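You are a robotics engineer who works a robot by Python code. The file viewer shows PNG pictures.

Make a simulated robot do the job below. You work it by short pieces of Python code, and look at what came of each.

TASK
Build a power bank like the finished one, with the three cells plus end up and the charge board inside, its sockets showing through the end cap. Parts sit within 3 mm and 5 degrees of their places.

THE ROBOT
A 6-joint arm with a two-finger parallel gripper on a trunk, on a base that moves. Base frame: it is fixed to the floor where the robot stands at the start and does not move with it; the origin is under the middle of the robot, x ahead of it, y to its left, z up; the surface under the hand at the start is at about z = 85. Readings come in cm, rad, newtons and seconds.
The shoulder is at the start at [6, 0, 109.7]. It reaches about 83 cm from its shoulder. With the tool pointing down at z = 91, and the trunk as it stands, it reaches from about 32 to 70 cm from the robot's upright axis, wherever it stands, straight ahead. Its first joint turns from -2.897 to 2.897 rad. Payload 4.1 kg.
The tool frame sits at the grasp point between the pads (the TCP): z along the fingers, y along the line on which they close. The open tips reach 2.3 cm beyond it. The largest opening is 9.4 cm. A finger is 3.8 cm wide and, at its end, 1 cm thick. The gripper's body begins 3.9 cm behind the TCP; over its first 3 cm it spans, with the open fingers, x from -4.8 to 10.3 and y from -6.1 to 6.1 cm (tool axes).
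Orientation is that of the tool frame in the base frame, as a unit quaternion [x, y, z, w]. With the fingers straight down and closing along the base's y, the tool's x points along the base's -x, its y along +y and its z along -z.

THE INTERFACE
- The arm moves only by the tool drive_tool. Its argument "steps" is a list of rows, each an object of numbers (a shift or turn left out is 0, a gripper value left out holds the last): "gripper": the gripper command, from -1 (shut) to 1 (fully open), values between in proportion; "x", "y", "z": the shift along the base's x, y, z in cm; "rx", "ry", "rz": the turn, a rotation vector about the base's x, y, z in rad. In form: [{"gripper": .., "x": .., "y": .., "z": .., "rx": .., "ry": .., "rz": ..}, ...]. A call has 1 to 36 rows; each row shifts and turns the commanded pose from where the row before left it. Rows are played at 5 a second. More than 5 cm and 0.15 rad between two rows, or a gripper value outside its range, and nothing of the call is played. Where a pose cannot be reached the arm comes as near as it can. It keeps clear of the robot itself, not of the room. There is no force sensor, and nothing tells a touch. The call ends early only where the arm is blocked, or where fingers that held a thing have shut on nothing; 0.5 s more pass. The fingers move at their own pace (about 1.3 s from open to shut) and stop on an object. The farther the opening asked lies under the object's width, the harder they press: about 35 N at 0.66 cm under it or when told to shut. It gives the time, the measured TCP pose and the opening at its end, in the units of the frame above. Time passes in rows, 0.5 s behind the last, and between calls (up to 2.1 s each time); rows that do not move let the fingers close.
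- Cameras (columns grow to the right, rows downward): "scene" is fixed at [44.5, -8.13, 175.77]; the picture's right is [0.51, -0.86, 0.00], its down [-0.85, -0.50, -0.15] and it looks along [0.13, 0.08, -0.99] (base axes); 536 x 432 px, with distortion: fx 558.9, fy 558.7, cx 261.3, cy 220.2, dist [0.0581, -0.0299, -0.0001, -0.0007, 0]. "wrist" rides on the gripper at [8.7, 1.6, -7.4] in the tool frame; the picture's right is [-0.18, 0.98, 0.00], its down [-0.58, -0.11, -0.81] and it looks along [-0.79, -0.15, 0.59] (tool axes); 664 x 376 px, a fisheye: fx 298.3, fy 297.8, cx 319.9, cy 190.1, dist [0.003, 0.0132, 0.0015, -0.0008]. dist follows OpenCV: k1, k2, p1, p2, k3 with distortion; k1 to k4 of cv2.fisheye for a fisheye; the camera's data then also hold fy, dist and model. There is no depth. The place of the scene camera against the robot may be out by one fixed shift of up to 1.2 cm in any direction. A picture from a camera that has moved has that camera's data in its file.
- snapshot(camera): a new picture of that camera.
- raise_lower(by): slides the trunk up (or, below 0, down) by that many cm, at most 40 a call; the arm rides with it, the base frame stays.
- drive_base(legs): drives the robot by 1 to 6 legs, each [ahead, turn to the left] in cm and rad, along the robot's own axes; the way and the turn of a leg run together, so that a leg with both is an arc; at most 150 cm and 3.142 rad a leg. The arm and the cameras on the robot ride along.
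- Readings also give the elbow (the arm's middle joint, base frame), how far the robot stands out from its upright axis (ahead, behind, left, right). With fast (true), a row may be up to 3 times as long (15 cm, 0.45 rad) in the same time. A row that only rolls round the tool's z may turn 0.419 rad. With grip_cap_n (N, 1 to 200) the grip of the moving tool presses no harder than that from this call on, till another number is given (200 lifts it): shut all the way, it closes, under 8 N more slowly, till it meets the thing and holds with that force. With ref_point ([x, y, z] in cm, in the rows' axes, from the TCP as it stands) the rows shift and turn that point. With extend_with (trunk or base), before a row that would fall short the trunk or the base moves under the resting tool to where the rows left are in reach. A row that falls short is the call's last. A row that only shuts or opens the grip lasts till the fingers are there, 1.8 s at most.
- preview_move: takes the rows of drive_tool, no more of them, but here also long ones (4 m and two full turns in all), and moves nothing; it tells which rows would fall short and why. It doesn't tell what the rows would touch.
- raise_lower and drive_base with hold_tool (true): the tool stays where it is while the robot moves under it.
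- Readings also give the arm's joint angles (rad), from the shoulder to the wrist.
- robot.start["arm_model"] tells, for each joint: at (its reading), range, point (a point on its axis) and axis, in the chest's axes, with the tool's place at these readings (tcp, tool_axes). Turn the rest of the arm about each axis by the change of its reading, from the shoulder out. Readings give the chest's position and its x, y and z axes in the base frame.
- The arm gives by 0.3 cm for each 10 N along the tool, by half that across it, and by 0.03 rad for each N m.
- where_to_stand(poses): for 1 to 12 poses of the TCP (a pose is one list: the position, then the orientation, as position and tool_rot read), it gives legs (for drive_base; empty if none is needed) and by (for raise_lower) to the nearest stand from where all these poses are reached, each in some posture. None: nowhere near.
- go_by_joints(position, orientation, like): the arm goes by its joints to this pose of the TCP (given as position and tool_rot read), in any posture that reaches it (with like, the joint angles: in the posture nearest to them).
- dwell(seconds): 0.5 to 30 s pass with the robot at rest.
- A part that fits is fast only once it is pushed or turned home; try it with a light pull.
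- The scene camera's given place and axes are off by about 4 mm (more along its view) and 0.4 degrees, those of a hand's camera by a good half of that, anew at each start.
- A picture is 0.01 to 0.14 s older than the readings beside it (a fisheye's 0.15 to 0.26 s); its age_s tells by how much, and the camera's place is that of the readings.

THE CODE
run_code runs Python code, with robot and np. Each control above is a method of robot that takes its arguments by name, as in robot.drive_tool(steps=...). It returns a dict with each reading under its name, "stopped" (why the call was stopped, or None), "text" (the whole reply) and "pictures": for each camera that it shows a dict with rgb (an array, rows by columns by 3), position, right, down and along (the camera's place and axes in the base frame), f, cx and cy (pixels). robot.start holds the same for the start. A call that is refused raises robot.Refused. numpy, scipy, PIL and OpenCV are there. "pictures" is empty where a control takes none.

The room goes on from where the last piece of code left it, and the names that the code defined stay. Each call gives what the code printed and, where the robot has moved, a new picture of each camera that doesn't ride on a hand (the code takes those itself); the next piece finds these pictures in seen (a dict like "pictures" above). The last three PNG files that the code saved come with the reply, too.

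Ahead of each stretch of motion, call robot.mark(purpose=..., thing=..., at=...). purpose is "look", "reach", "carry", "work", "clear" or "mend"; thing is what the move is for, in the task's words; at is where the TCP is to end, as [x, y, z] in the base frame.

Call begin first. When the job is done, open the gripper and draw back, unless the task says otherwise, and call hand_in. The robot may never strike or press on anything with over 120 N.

Request:
begin()

```text
The code runs in /workdir/runs/start0.
t: 0.0
position: [37.26, -18.47, 115.67]
tool_rot: [0.001, 1.0, 0.0, 0.0]
gripper_width: 9.39
joint angles: [0.532, -0.01, 0.0, 1.913, 0.0, 1.241, -0.532]
elbow: [8.76, -1.65, 141.08]
trunk travel left (down, up): [-52.7, 6.3]
robot x, y, heading: [-0.16, -0.18, 0.001]
stands out: [42.4, 25.5, 27.6, 26.8]
chest position: [0.07, 0.01, 109.69]
chest axes: [[1.0, 0.0, 0.0], [0.0, 1.0, 0.0], [0.0, 0.0, 1.0]]
at 0 s; pictures: scene
```

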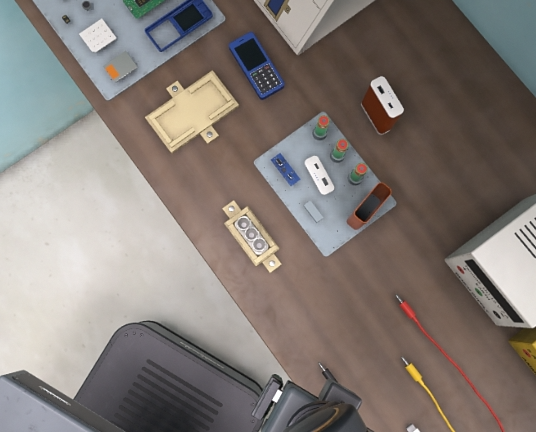

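```python
from PIL import Image
import cv2
print({k:v for k,v in robot.start.items() if k!='pictures'})
s=robot.snapshot(camera='scene'); P=s['pictures']['scene']
print({k:v for k,v in P.items() if k!='rgb'})
im=Image.fromarray(P['rgb'])
im.crop((200,60,420,290)).resize((1100,1150),Image.LANCZOS).save('a.png')
w=robot.snapshot(camera='wrist'); W=w['pictures']['wrist']
print({k:v for k,v in W.items() if k!='rgb'})
Image.fromarray(W['rgb']).resize((1328,752),Image.LANCZOS).save('b.png')
```

```text
{'stopped': None, 'text': 't: 0.0\nposition: [37.26, -18.47, 115.67]\ntool_rot: [0.001, 1.0, 0.0, 0.0]\ngripper_width: 9.39\njoint angles: [0.532, -0.01, 0.0, 1.913, 0.0, 1.241, -0.532]\nelbow: [8.76, -1.65, 141.08]\ntrunk travel left (down, up): [-52.7, 6.3]\nrobot x, y, heading: [-0.16, -0.18, 0.001]\nstands out: [42.4, 25.5, 27.6, 26.8]\nchest position: [0.07, 0.01, 109.69]\nchest axes: [[1.0, 0.0, 0.0], [0.0, 1.0, 0.0], [0.0, 0.0, 1.0]]', 't': 0.0, 'position': [37.26, -18.47, 115.67], 'tool_rot': [0.001, 1.0, 0.0, 0.0], 'gripper_width': 9.39, 'joint angles': [0.532, -0.01, 0.0, 1.913, 0.0, 1.241, -0.532], 'elbow': [8.76, -1.65, 141.08], 'trunk travel left (down, up)': [-52.7, 6.3], 'robot x, y, heading': [-0.16, -0.18, 0.001], 'stands out': [42.4, 25.5, 27.6, 26.8], 'chest position': [0.07, 0.01, 109.69], 'chest axes': [[1.0, 0.0, 0.0], [0.0, 1.0, 0.0], [0.0, 0.0, 1.0]], 'arm_model': {'at': [0.53233, -0.01117, 0.0, 1.91253, 0.0, 1.24041, -0.53233], 'range': [[-2.86234, 2.86234], [-1.46608, 2.05949], [0.0, 0.0], [0.03491, 2.56563], [-2.86234, 2.86234], [-2.00713, 2.00713], [-3.00197, 3.00197]], 'point': [[6.0, 0.0, -16.08], [6.0, 0.0, 0.01], [5.91, 0.05, 9.37], [8.82, -1.66, 31.26], [18.62, -7.43, 31.19], [37.29, -18.43, 23.76], [37.29, -18.43, 16.76]], 'axis': [[0.0, 0.0, -1.0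], [0.5075, 0.8616, 0.0], [0.0, 0.0, 0.0], [0.5075, 0.8616, 0.0], [0.815, -0.48, -0.3245], [0.5075, 0.8616, 0.0], [0.0, 0.0, -1.0]], 'slides': [False, False, False, False, False, False, False], 'tcp': [37.29, -18.43, 6.06], 'tool_axes': [[-1.0, -0.0001, 0.0], [-0.0001, 1.0, 0.0], [0.0, 0.0, -1.0]]}}
{'position': array([ 44.5 ,  -8.13, 175.77]), 'right': array([ 0.5061, -0.8625,  0.    ]), 'down': array([-0.8522, -0.5001, -0.1538]), 'along': array([ 0.1326,  0.0778, -0.9881]), 'f': 558.9, 'cx': 261.3, 'cy': 220.2, 'fy': 558.7, 'dist': array([ 0.0581, -0.0299, -0.0001, -0.0007,  0.    ]), 'model': 'radial', 'age_s': 0.042}
{'position': array([ 28.5 , -16.81, 123.14]), 'right': array([1.837e-01, 9.830e-01, 8.000e-04]), 'down': array([ 0.5808, -0.1091,  0.8067]), 'along': array([ 0.793 , -0.1477, -0.591 ]), 'f': 298.3, 'cx': 319.9, 'cy': 190.1, 'fy': 297.8, 'dist': array([ 0.003 ,  0.0132,  0.0015, -0.0008]), 'model': 'fisheye', 'age_s': 0.24}
at 0 s; pictures: a.png, b.png
```

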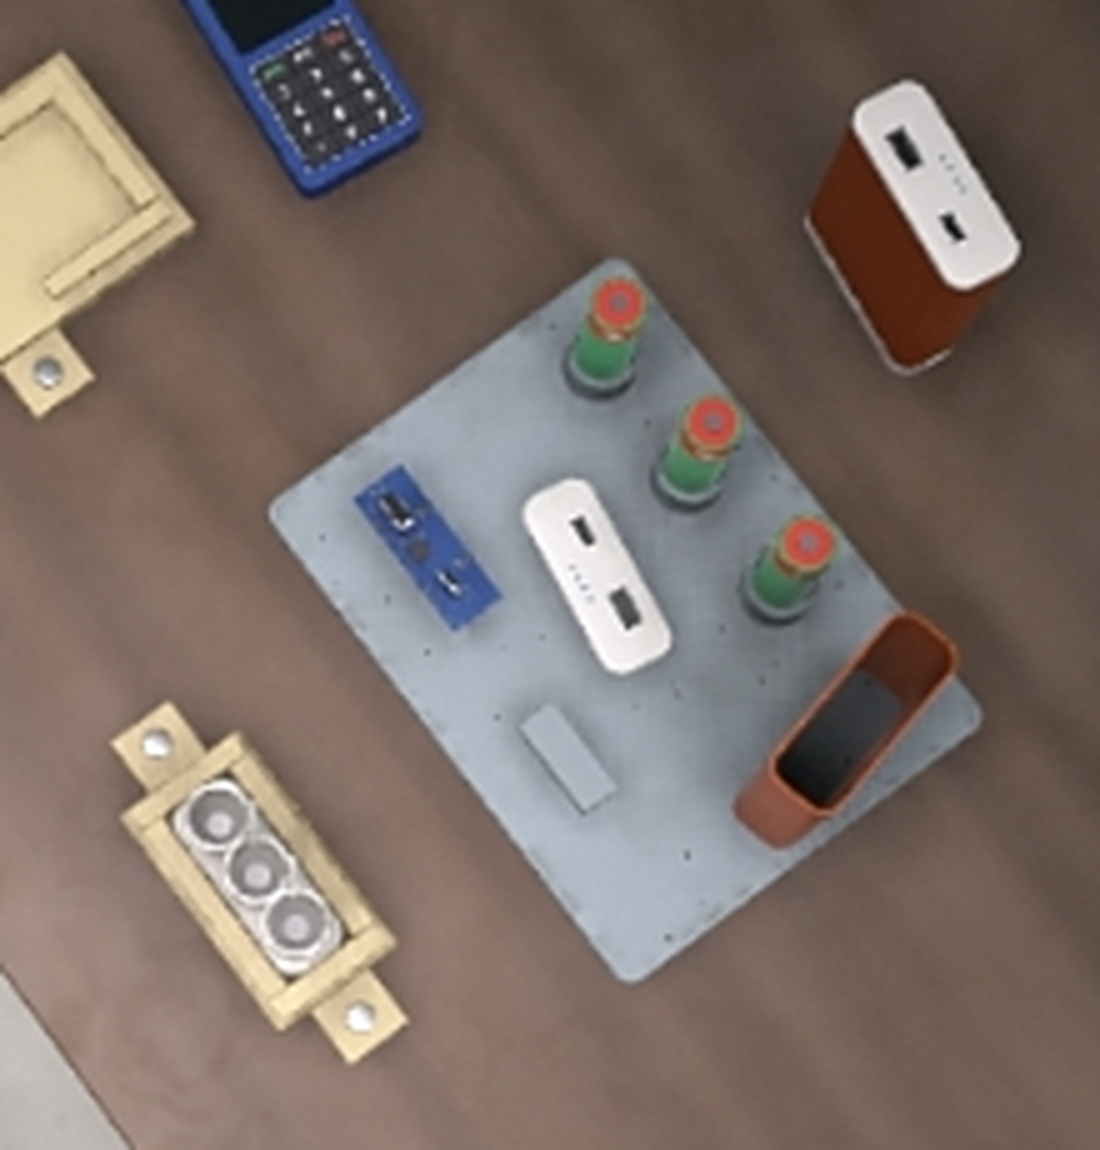

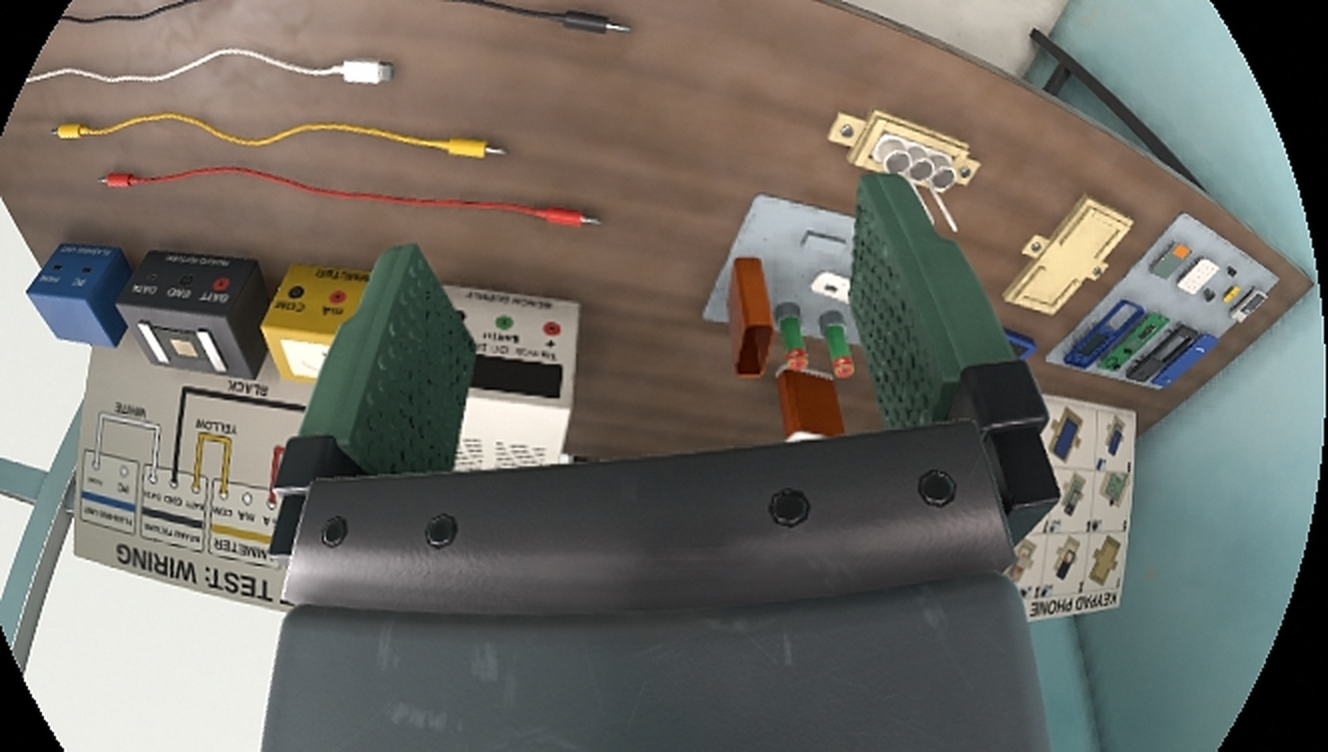

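```python
from scipy.spatial.transform import Rotation as Rot
from scipy.optimize import least_squares
np.set_printoptions(precision=3,suppress=True,linewidth=150)
def KM(P): return np.array([[P['f'],0,P['cx']],[0,P['fy'],P['cy']],[0,0,1.]])
def RM(P): return np.array([P['right'],P['down'],P['along']])
def ray(P,uv):
    uv=np.array(uv,float).reshape(-1,1,2)
    if P['model']=='fisheye': n=cv2.fisheye.undistortPoints(uv,KM(P),np.array(P['dist']))
    else: n=cv2.undistortPoints(uv,KM(P),np.array(P['dist']))
    n=n.reshape(-1,2); d=np.c_[n,np.ones(len(n))]@RM(P)
    return d/np.linalg.norm(d,axis=1)[:,None]
def onz(P,uv,z):
    d=ray(P,uv); o=np.array(P['position']); return o+d*((z-o[2])/d[:,2])[:,None]
def proj(P,X):
    X=np.array(X,float).reshape(-1,3); c=(X-P['position'])@RM(P).T
    k=P['dist']
    if P['model']=='fisheye':
        r=np.hypot(c[:,0],c[:,1])+1e-12; th=np.arctan2(r,c[:,2])
        td=th*(1+k[0]*th**2+k[1]*th**4+k[2]*th**6+k[3]*th**8)
        return np.c_[P['f']*td*c[:,0]/r+P['cx'],P['fy']*td*c[:,1]/r+P['cy']]
    return cv2.projectPoints(c,np.zeros(3),np.zeros(3),KM(P),np.array(k))[0].reshape(-1,2)
def tri(obs):
    A=np.zeros((3,3));b=np.zeros(3)
    for P,uv in obs:
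        d=ray(P,uv)[0];M=np.eye(3)-np.outer(d,d);A+=M;b+=M@P['position']
    X=np.linalg.solve(A,b)
    return X,[np.round(proj(P,X)[0]-uv,1) for P,uv in obs]
def snap(cam,n=4):
    Ps=[robot.snapshot(camera=cam)['pictures'][cam] for i in range(n)]
    P=dict(Ps[-1]);P['rgb']=np.mean([p['rgb'].astype(float) for p in Ps],0).round().astype(np.uint8);return P
def crop(P,box,s,name=None,grid=10,pts=None,lines=None,gam=1):
    x0,y0,x1,y1=box
    a=P['rgb']
    if gam!=1: a=(255*(a/255.)**gam).astype(np.uint8)
    im=np.array(Image.fromarray(a).crop(box).resize(((x1-x0)*s,(y1-y0)*s),Image.BICUBIC)).copy()
    f=lambda u,v:(int(round((u-x0+.5)*s-.5)),int(round((v-y0+.5)*s-.5)))
    if grid:
        for u in range(-(-x0//grid)*grid,x1,grid):
            x=f(u,0)[0];cv2.line(im,(x,0),(x,8),(255,255,0),1);cv2.putText(im,str(u),(x-12,20),0,0.4,(255,255,0),1)
            for v in range(-(-y0//grid)*grid,y1,grid): cv2.circle(im,f(u,v),1,(0,255,255),-1)
        for v in range(-(-y0//grid)*grid,y1,grid):
            y=f(0,v)[1];cv2.line(im,(0,y),(8,y),(255,255,0),1);cv2.putText(im,str(v),(10,y+4),0,0.4,(255,255,0),1)
    if pts is not None:
        for p in pts: cv2.drawMarker(im,f(*p),(255,0,255),cv2.MARKER_CROSS,9,1)
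    if lines is not None:
        for L in lines:
            q=proj(P,L); cv2.polylines(im,[np.array([f(*p) for p in q],np.int32)],False,(255,0,255),1,cv2.LINE_AA)
    if name: Image.fromarray(im).save(name)
    return im
S0=snap('scene',8);W0=snap('wrist',8)
crop(S0,(215,195,290,280),13,'a.png')
crop(W0,(340,45,500,230),6,'b.png')
crop(S0,(260,105,400,235),8,'c.png')
```

```text
at 0 s; pictures: a.png, b.png, c.png
```

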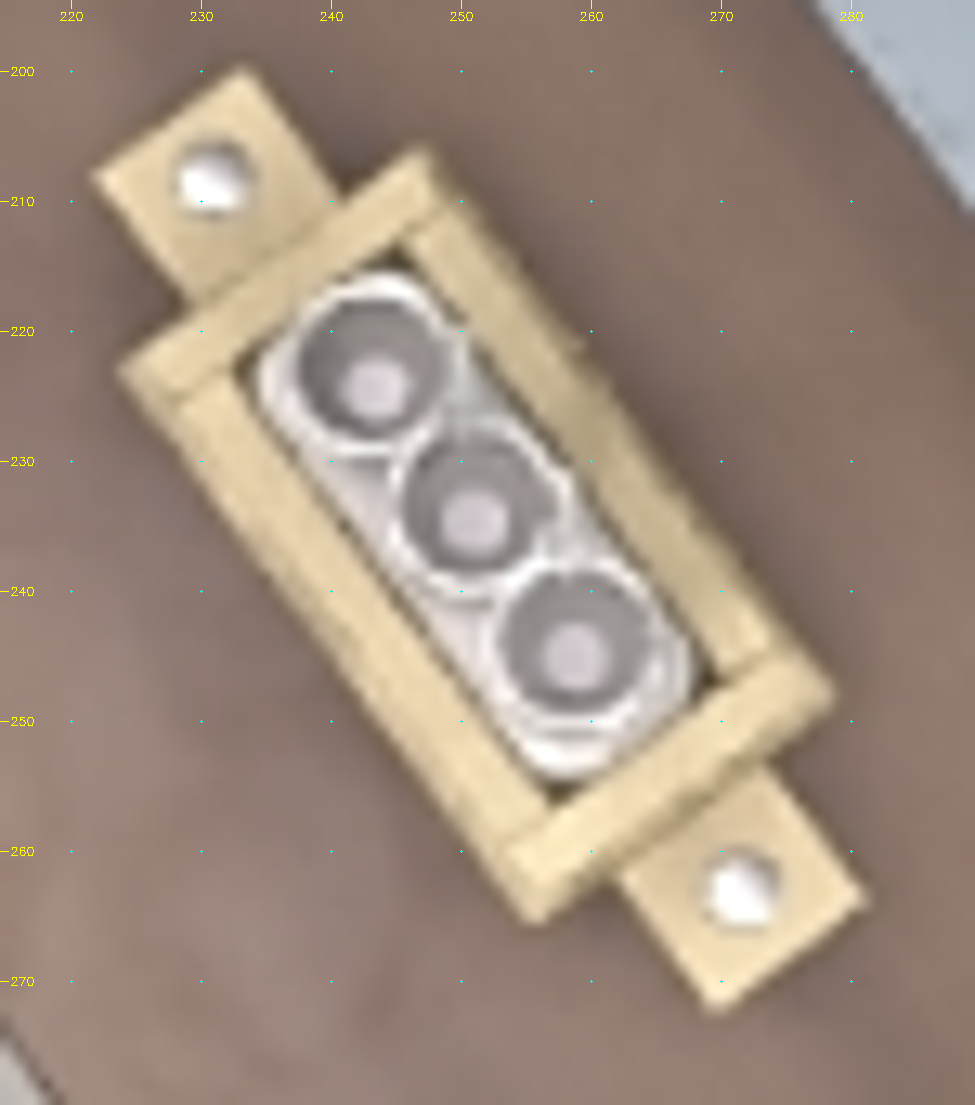

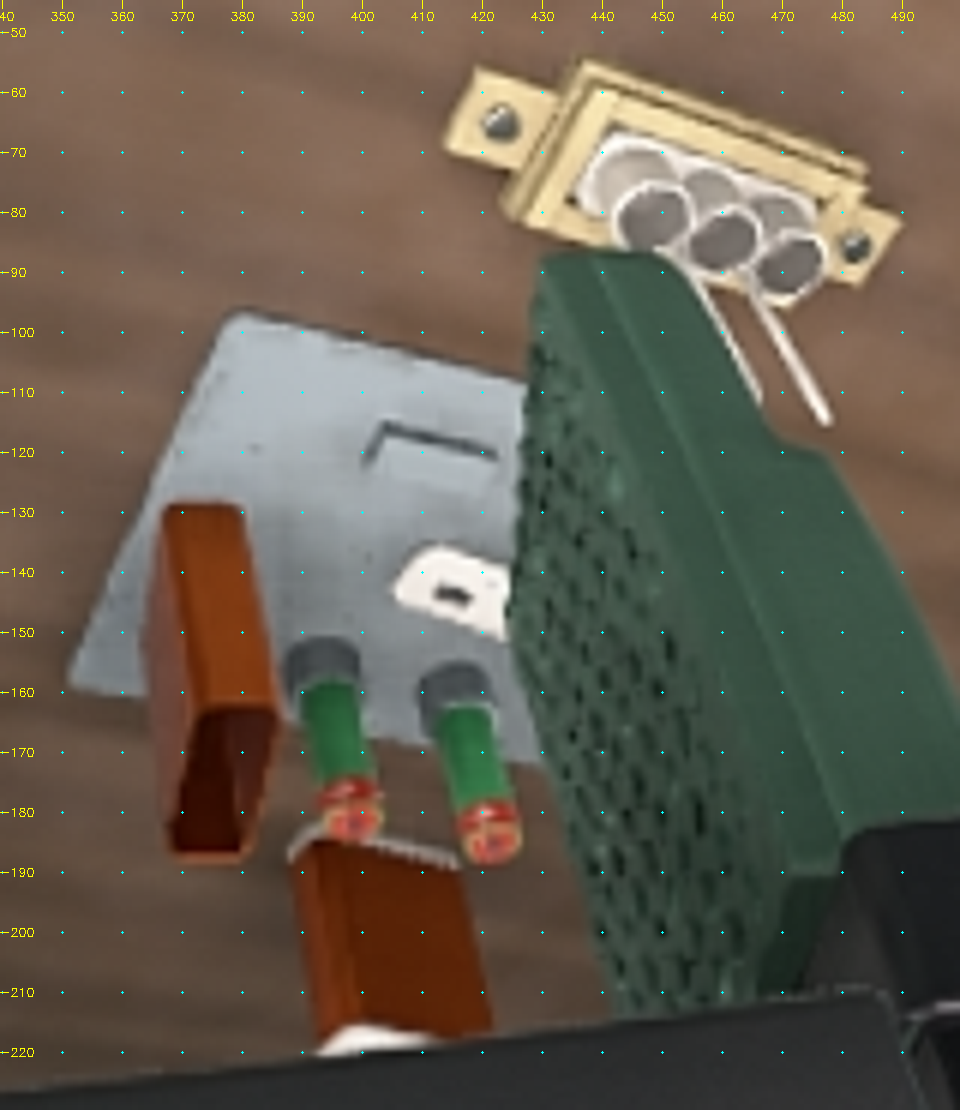

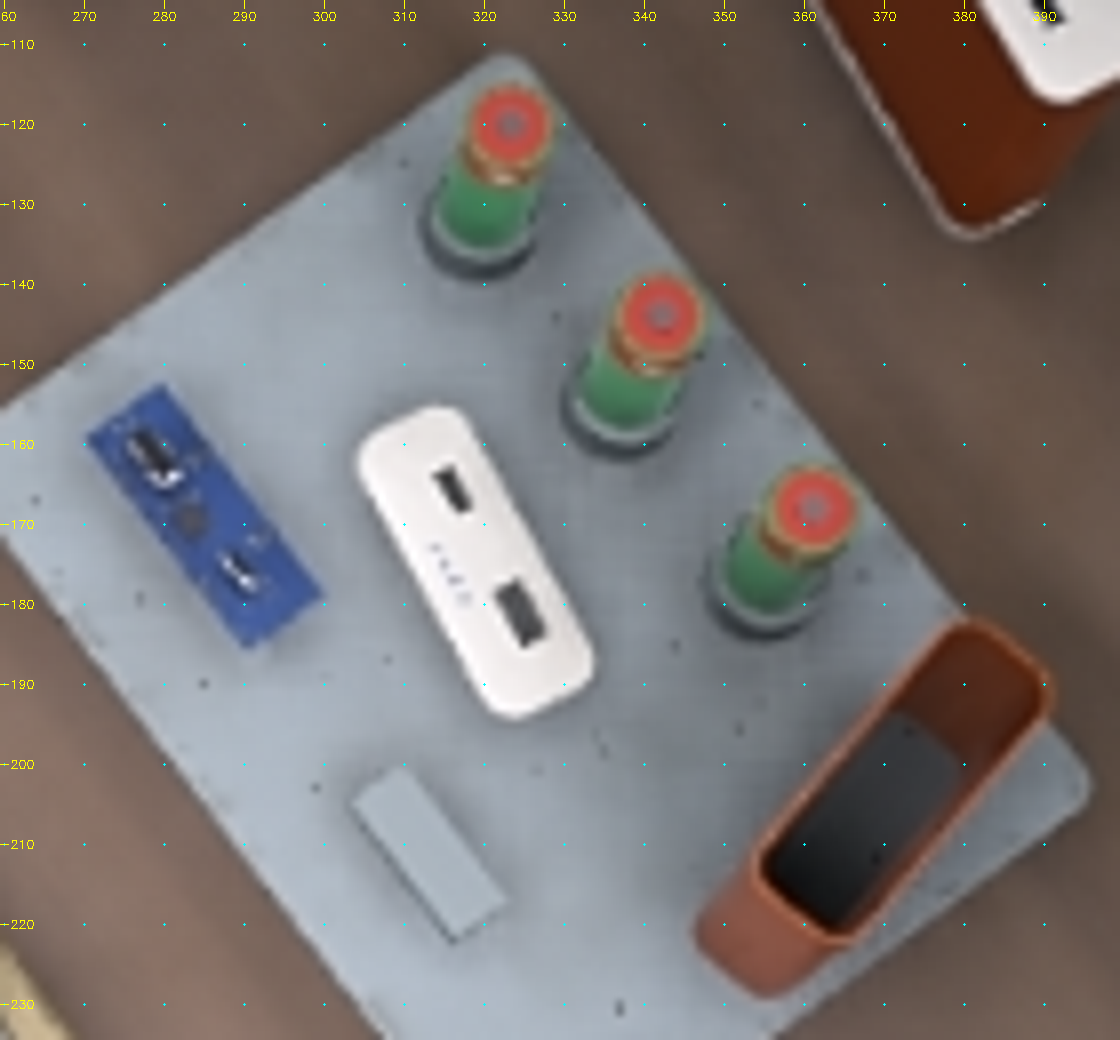

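```python
for n,a,b in [('c3',(361.2,168.1),(398.5,181.3)),('c2',(342.2,143.8),(421.8,185)),('s1',(230.9,208.3),(482.3,85.5)),('s2',(271.7,263),(423.2,65)),
 ('cup1',(243.2,222.8),(471.5,89)),('cup2',(251.2,233.2),(460.3,84.8)),('cup3',(258.8,243.8),(448.8,81)),('tab',(269.6,272.5),(419.2,56)),('tab2',(281.5,263.7),(413.5,69)),('sleeve',(372.5,202),(376.5,175)),('blk',(316.5,222),(404,117))]:
    print(n,*tri([(S0,a),(W0,b)]))
print(onz(S0,[(323.4,120),(342.2,143.8),(361.2,168.1)],92))
print('board',onz(S0,[(270.3,159),(279.8,152.3),(300,179),(290.3,186)],86.5))
print('cap',onz(S0,[(309,157),(329,192.5)],87))
crop(S0,(350,65,415,145),13,'a.png')
crop(S0,(262,145,340,200),14,'b.png')
crop(S0,(230,0,400,60),7,'c.png')
```

```text
c3 [ 70.562 -10.665  91.778] [array([-0.1,  0. ]), array([-0.1,  0. ])]
c2 [72.468 -6.262 91.767] [array([-0.,  0.]), array([-0.,  0.])]
s1 [55.751  4.231 85.844] [array([-0.,  0.]), array([-0.,  0.])]
s2 [51.392 -5.998 85.839] [array([-0.1,  0. ]), array([-0.2,  0.1])]
cup1 [54.396  1.019 88.474] [array([-0.2,  0. ]), array([-0.1,  0.1])]
cup2 [53.613 -0.888 88.357] [array([-0.3,  0. ]), array([-0.2,  0.1])]
cup3 [52.774 -2.79  88.408] [array([-0.2,  0. ]), array([-0.2,  0.1])]
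tab [49.943 -6.517 85.593] [array([0.2, 0. ]), array([ 0.2, -0.1])]
tab2 [52.109 -7.402 85.604] [array([-0.2,  0. ]), array([-0.2,  0.1])]
sleeve [ 66.424 -14.604  93.114] [array([-0.1, -0. ]), array([-0.1,  0. ])]
blk [60.783 -8.922 86.212] [array([-0.1,  0. ]), array([-0.1,  0. ])]
[[ 74.254  -1.882  92.   ]
 [ 72.392  -6.274  92.   ]
 [ 70.496 -10.671  92.   ]]
board [[66.01   2.776 86.5  ]
 [67.781  1.998 86.5  ]
 [65.561 -3.107 86.5  ]
 [63.746 -2.323 86.5  ]]
cap [[69.379 -2.573 87.   ]
 [65.874 -8.295 87.   ]]
at 0 s; pictures: a.png, b.png, c.png
```

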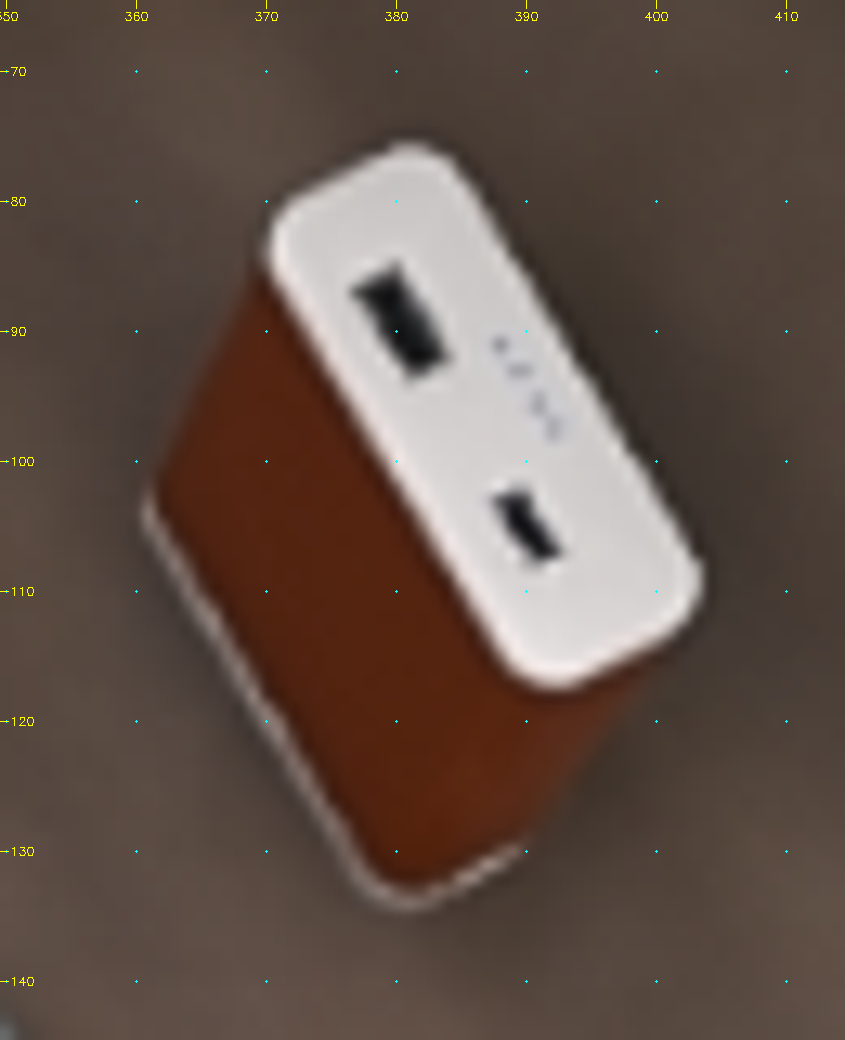

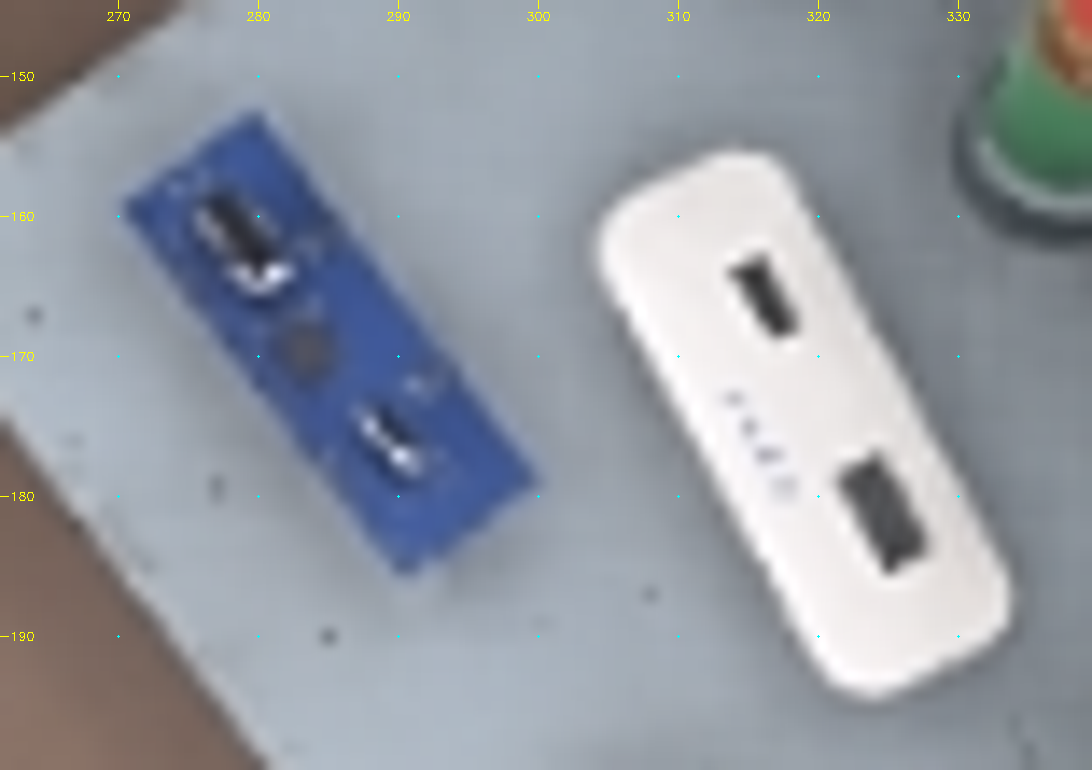

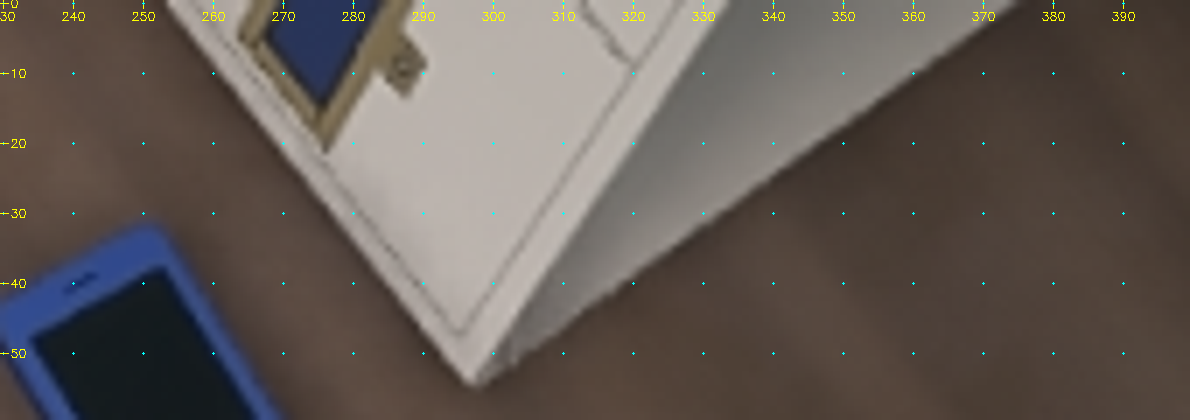

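```python
print('edge',onz(S0,[(95,110),(180,235),(262,355)],85))
print('base outline z=30',onz(S0,[(125,325),(150,321),(250,380),(75,398)],30))
print('base outline z=10',onz(S0,[(125,325),(150,321),(250,380),(75,398)],10))
print('finished',onz(S0,[(376.2,77.7),(397.3,115.5)],93.6),onz(S0,[(361,104),(380,134)],85.1))
print('sleeve',onz(S0,[(359,219),(386,185)],93.1))
def Rtool(yaw):
    return Rot.from_euler('z',yaw,degrees=True)*Rot.from_quat([0,1,0,0])
def pose(p,yaw): return list(map(float,p))+list(map(float,Rtool(yaw).as_quat()))
ps=[pose((74.3,-1.9,92),67),pose((74.3,-1.9,103),67),pose((70.5,-10.7,92),67),pose((53.6,-.9,93),67),pose((53.6,-.9,105),-113),pose((67.6,-5.4,88),58),pose((66.4,-14.6,103),-21)]
print(robot.where_to_stand(poses=ps)['text'])
crop(W0,(120,100,260,260),7,'a.png')
crop(W0,(410,70,550,240),7,'b.png')
```

```text
edge [[ 58.713  32.654  85.   ]
 [ 47.844   9.238  85.   ]
 [ 38.15  -11.99   85.   ]]
base outline z=30 [[ 23.123  19.63   30.   ]
 [ 27.158  14.68   30.   ]
 [ 27.517 -14.81   30.   ]
 [  1.974  20.644  30.   ]]
base outline z=10 [[ 20.19   23.439  10.   ]
 [ 24.778  17.809  10.   ]
 [ 25.187 -15.727  10.   ]
 [ -3.861  24.591  10.   ]]
finished [[ 83.654  -5.684  93.6  ]
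 [ 79.967 -11.372  93.6  ]] [[ 82.341  -5.465  85.1  ]
 [ 79.354 -10.752  85.1  ]]
sleeve [[ 63.145 -14.13   93.1  ]
 [ 69.744 -15.12   93.1  ]]
legs: [[15.0, 0.0]]
by: 0.0
at 0 s; pictures: scene, a.png, b.png
```

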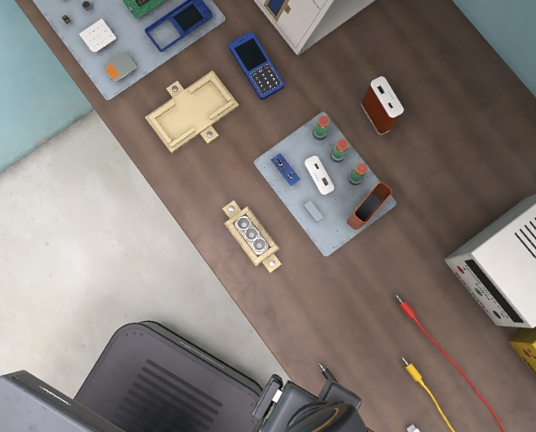

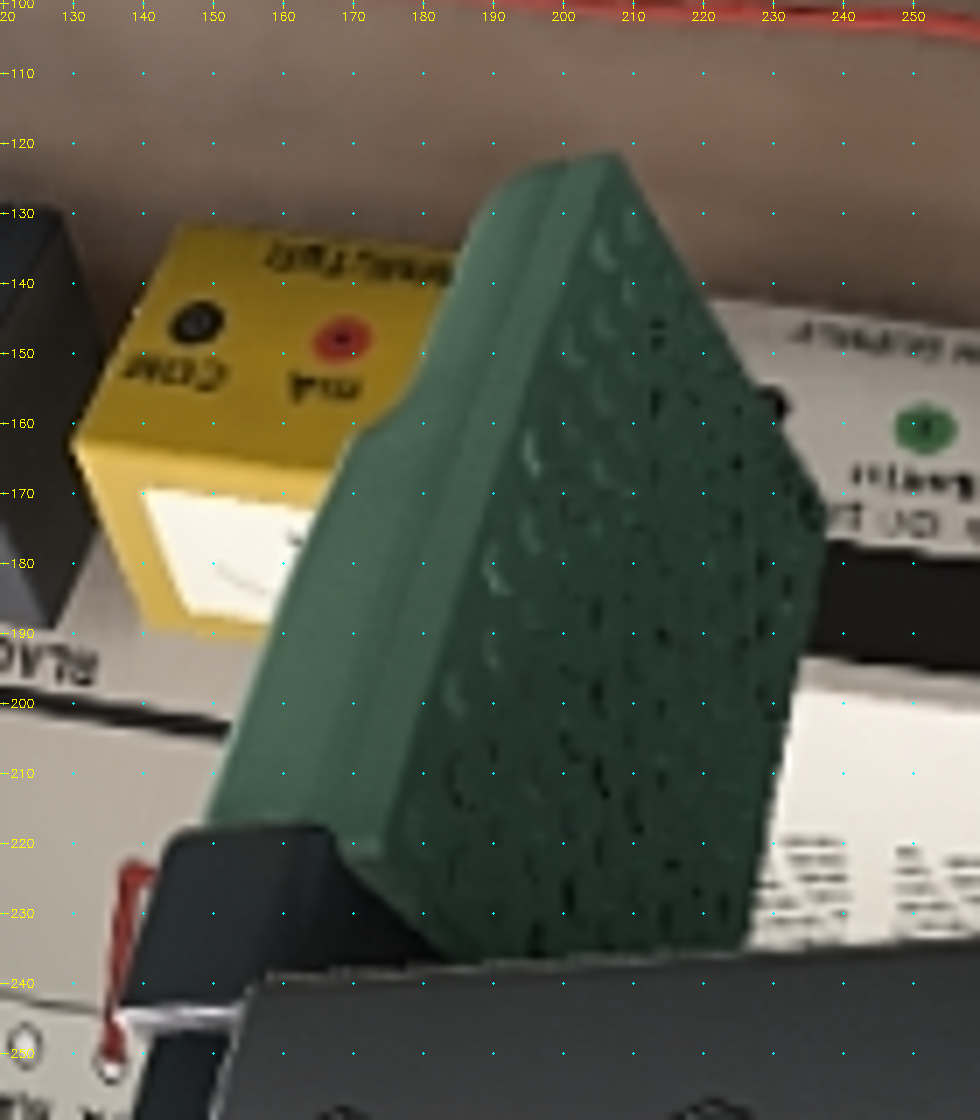

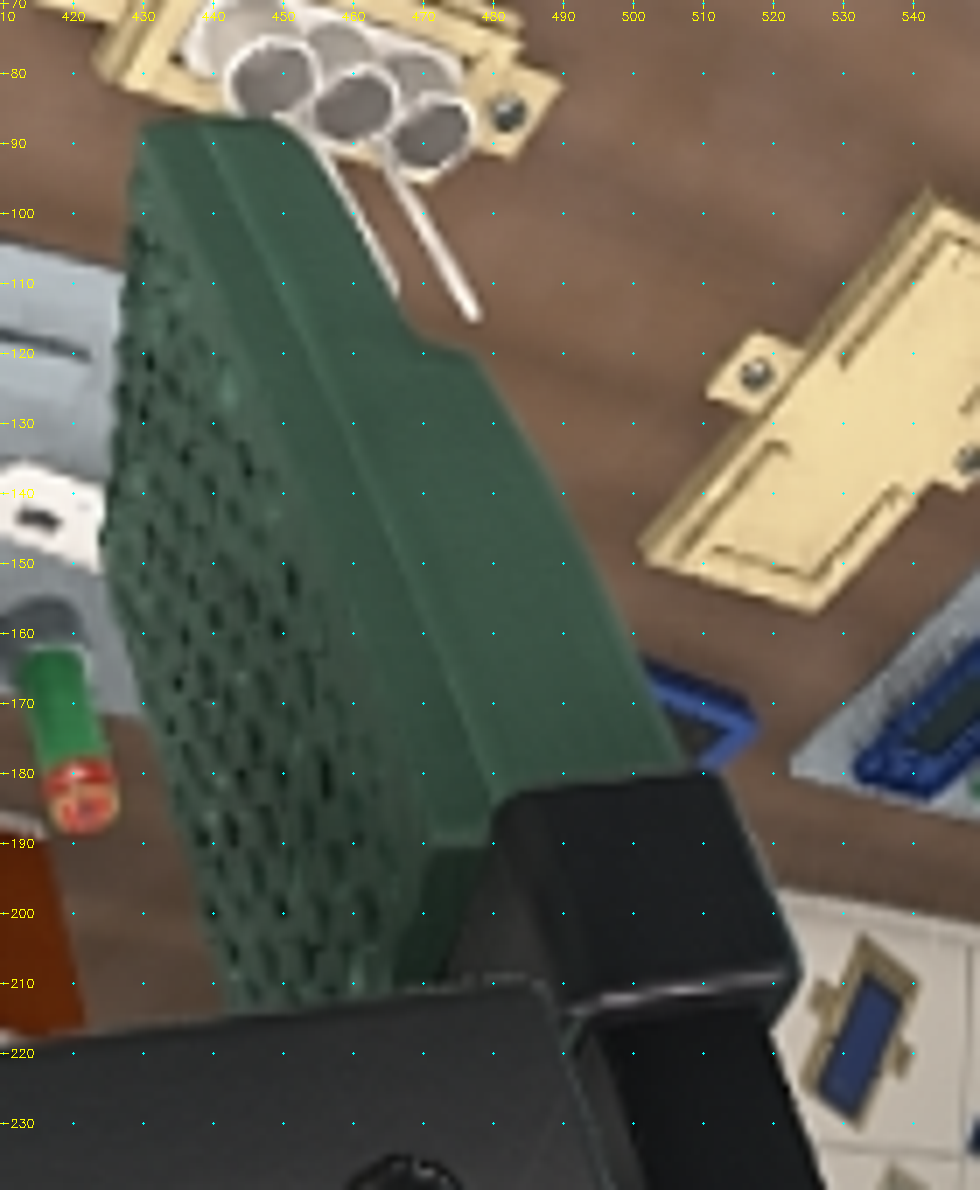

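```python
st=robot.start
def toolcam(P,r):
    R=Rot.from_quat(r['tool_rot']).as_matrix(); Q=dict(P)
    Q['position']=R.T@(P['position']-np.array(r['position']))
    for k in('right','down','along'):Q[k]=R.T@P[k]
    return Q
T0=toolcam(W0,st)
print({k:v for k,v in T0.items() if k!='rgb'})
def onplane(P,uv,n,d0):
    n=np.array(n,float);d=ray(P,uv);o=P['position'];return o+d*((d0-o@n)/(d@n))[:,None]
print(onplane(T0,[(207.5,121.3),(238,172),(174,222),(226.5,234)],(0,1,0),-4.7))
print(onplane(T0,[(429.5,87.5),(424,150),(470.5,190.5),(442,214)],(0,1,0),4.7))
print(onplane(T0,[(438,87.5),(451,88),(469,118),(477,121),(507,178),(480,185)],(1,0,0),1.9))
print(tri([(S0,(250,222.5)),(W0,(477.3,115))]),tri([(S0,(258,233.5)),(W0,(466.5,111.5))]))
for b in (6,8,10,12):
  for z in (92,101):
    d=np.array([74.3-b,-1.9,z])-st['position']
    print(b,z,robot.preview_move(steps=[dict(x=d[0],y=d[1],z=d[2],rz=np.radians(67))])['text'])
```

```text
{'position': array([ 8.763,  1.642, -7.47 ]), 'right': array([-0.182,  0.983, -0.001]), 'down': array([-0.581, -0.108, -0.807]), 'along': array([-0.793, -0.146,  0.591]), 'f': 298.3, 'cx': 319.9, 'cy': 190.1, 'fy': 297.8, 'dist': array([ 0.003,  0.013,  0.002, -0.001]), 'model': 'fisheye', 'age_s': 0.24}
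[[ 1.672 -4.7    2.254]
 [-1.981 -4.7    2.297]
 [ 1.67  -4.7   -2.856]
 [-2.04  -4.7   -1.336]]
[[ 1.913  4.7    1.989]
 [-1.622  4.7    1.938]
 [ 1.86   4.7   -2.921]
 [-1.603  4.7   -1.6  ]]
[[ 1.9    5.046  1.966]
 [ 1.9    5.563  1.876]
 [ 1.9    5.649  0.048]
 [ 1.9    5.893 -0.135]
 [ 1.9    5.995 -2.666]
 [ 1.9    5.032 -2.799]]
(array([54.261, -0.454, 94.489]), [array([-0.1,  0. ]), array([-0.1,  0.1])]) (array([53.42 , -2.276, 94.618]), [array([-0.4,  0. ]), array([-0.3,  0.2])])
6 92 every row is in reach
6 101 every row is in reach
8 92 every row is in reach
8 101 every row is in reach
10 92 every row is in reach
10 101 every row is in reach
12 92 every row is in reach
12 101 every row is in reach
at 0 s; pictures: scene
```

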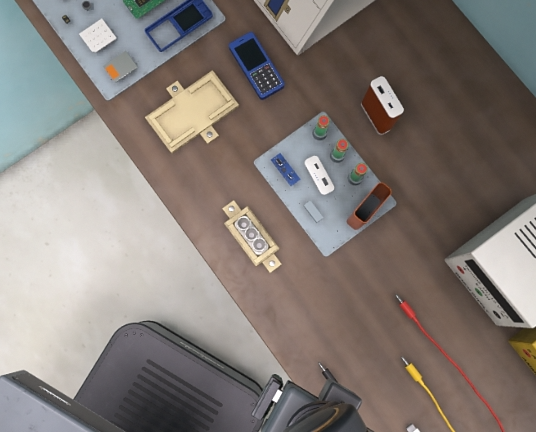

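```python
LOG={'W0':(W0,st)}
cur=None
def show(r):
    global cur
    cur=r
    e=(Rot.from_quat(r['tool_rot'])*Rot.from_quat([0,1,0,0]).inv()).as_euler('xyz',degrees=True)
    print('t',r['t'],'pos',r['position'],'rpy',e,'w',r['gripper_width'],'stopped',r['stopped'],'cmd',CMD['p'],CMD['yaw'],'chest',r['chest position'])
def look(name,n=4):
    P=snap('wrist',n);LOG[name]=(P,cur);return P
from scipy.interpolate import PchipInterpolator
def plan(wps,yaw=None,g=None,v=3.0,w=0.125,nmin=2,yawspan=(0,1),gspan=(0,1),blend=2.0):
    pts=[np.array(CMD['p'],float)]+[np.array(p,float) for p in wps]
    D=[pts[0]]
    for i in range(1,len(pts)-1):
        a,b,c=pts[i-1:i+2];r1=min(blend,np.linalg.norm(b-a)/2);r2=min(blend,np.linalg.norm(c-b)/2)
        p0=b+(a-b)/np.linalg.norm(a-b)*r1;p2=b+(c-b)/np.linalg.norm(c-b)*r2
        D+=[(1-t)**2*p0+2*t*(1-t)*b+t*t*p2 for t in np.linspace(0,1,12)]
    D.append(pts[-1]);D=np.array(D)
    s=np.r_[0,np.cumsum(np.linalg.norm(np.diff(D,axis=0),axis=1)+1e-9)]
    y0=CMD['yaw'];y1=y0 if yaw is None else yaw
    n=nmin
    while True:
        t=np.linspace(0,1,n+1);a=0.25
        f=np.where(t<a,t*t/(2*a*(1-a)),np.where(t>1-a,1-(1-t)**2/(2*a*(1-a)),(t-a/2)/(1-a)))
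        X=np.c_[[np.interp(f*s[-1],s,D[:,k]) for k in range(3)]].T
        Y=np.radians(y0+(y1-y0)*np.clip((f-yawspan[0])/(yawspan[1]-yawspan[0]),0,1))
        if np.linalg.norm(np.diff(X,axis=0),axis=1).max()<=v and np.abs(np.diff(Y)).max()<=w: break
        n+=1
    g0=CMD['g'];g1=g0 if g is None else g
    G=g0+(g1-g0)*np.clip((t-gspan[0])/(gspan[1]-gspan[0]),0,1)
    rows=[dict(x=float(d[0]),y=float(d[1]),z=float(d[2]),rz=float(dy),gripper=float(gg)) for d,dy,gg in zip(np.diff(X,axis=0),np.diff(Y),G[1:])]
    return rows,pts[-1],y1,g1
def go(wps,cap=None,**k):
    rows,p,y,g=plan(wps,**k)
    for i in range(0,len(rows),36):
        kw={} if cap is None else dict(grip_cap_n=cap)
        r=robot.drive_tool(steps=rows[i:i+36],**kw)
        if r['stopped']: print(r['text']);break
    CMD.update(p=p,yaw=y,g=g);print(len(rows),'rows');show(r);return r
def gw(w): return w/9.4*2-1
robot.mark(purpose='reach',thing='cell',at=[46.3,-18.5,115.7])
r=robot.drive_base(legs=[[9,0]]);print(r['text'])
e=(Rot.from_quat(r['tool_rot'])*Rot.from_quat([0,1,0,0]).inv()).as_euler('xyz',degrees=True)
CMD=dict(p=np.array(r['position']),yaw=e[2],g=1.0);show(r)
robot.mark(purpose='reach',thing='cell',at=[54.5,-4,102])
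go([(54.5,-4,102)],yaw=30)
W1=look('W1');S1=snap('scene')
print(S1['position'])
crop(W1,(0,0,664,376),2,'a.png',grid=0)
```

```text
t: 1.3
position: [46.33, -18.36, 115.66]
tool_rot: [0.001, 1.0, 0.0, 0.0]
gripper_width: 9.39
joint angles: [0.532, -0.01, 0.0, 1.913, 0.0, 1.241, -0.532]
elbow: [17.78, -1.62, 140.82]
trunk travel left (down, up): [-52.7, 6.3]
robot x, y, heading: [9.09, -0.08, 0.001]
stands out: [42.4, 25.5, 27.6, 26.8]
chest position: [9.09, 0.0, 109.69]
chest axes: [[1.0, 0.0, -0.0005], [0.0, 1.0, 0.0], [0.0005, 0.0, 1.0]]
t 1.3 pos [46.33, -18.36, 115.66] rpy [ 0.     0.    -0.115] w 9.39 stopped None cmd [ 46.33 -18.36 115.66] -0.11459152082900123 chest [9.09, 0.0, 109.69]
10 rows
t 3.7 pos [54.28, -4.23, 102.1] rpy [ 0.111 -0.03  30.38 ] w 9.39 stopped None cmd [ 54.5  -4.  102. ] 30 chest [9.04, 0.0, 109.69]
[ 44.5   -8.13 175.77]
at 4 s; pictures: scene, a.png
```

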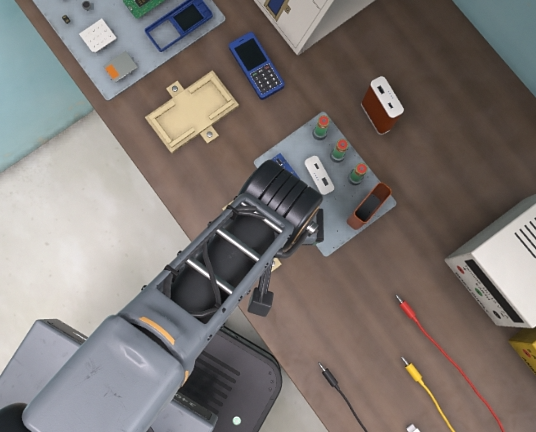

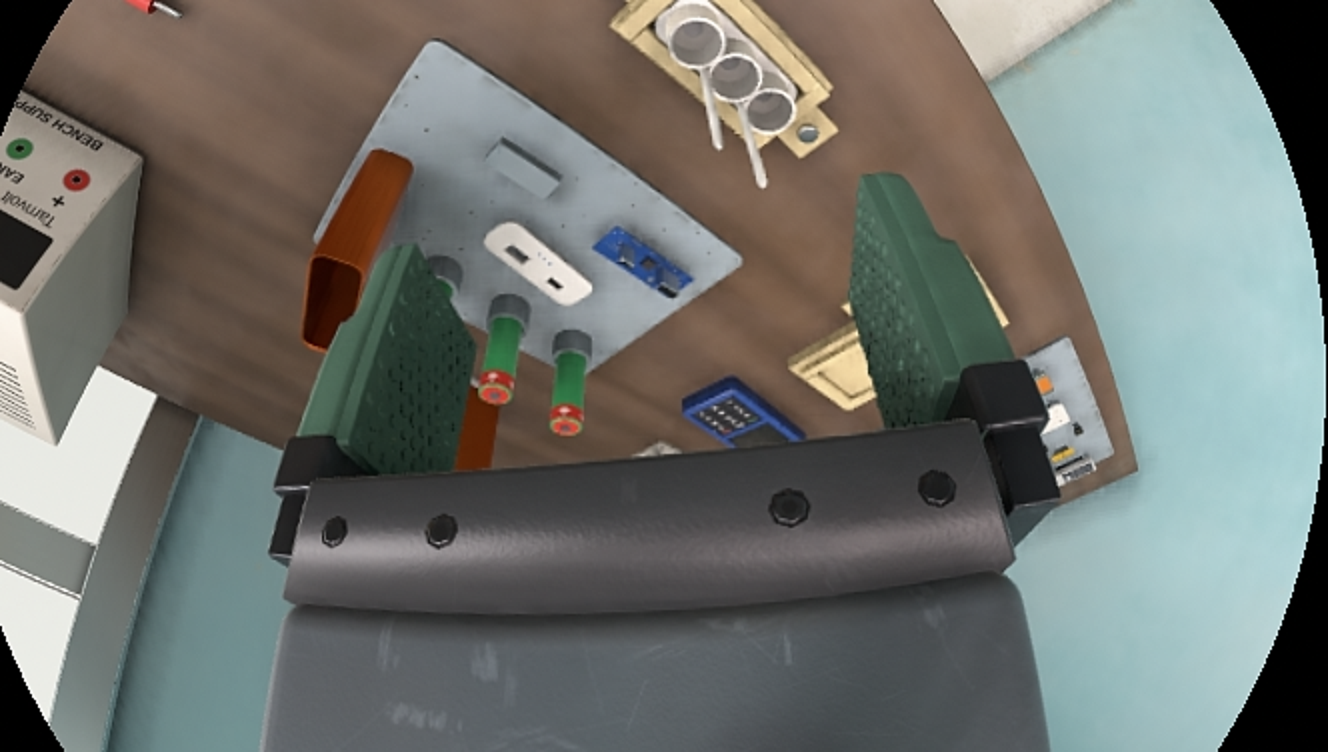

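```python
crop(W1,(300,0,425,105),9,'a.png',gam=1.6)
crop(W1,(235,60,355,160),9,'b.png')
crop(W1,(140,65,305,225),7,'c.png')
print(robot.snapshot(camera='wrist')['text']);print(W1['position'],toolcam(W1,cur)['position'])
```

```text
taken
[ 46.06  -7.19 109.53] [ 8.584  1.618 -7.431]
at 4 s; pictures: a.png, b.png, c.png
```

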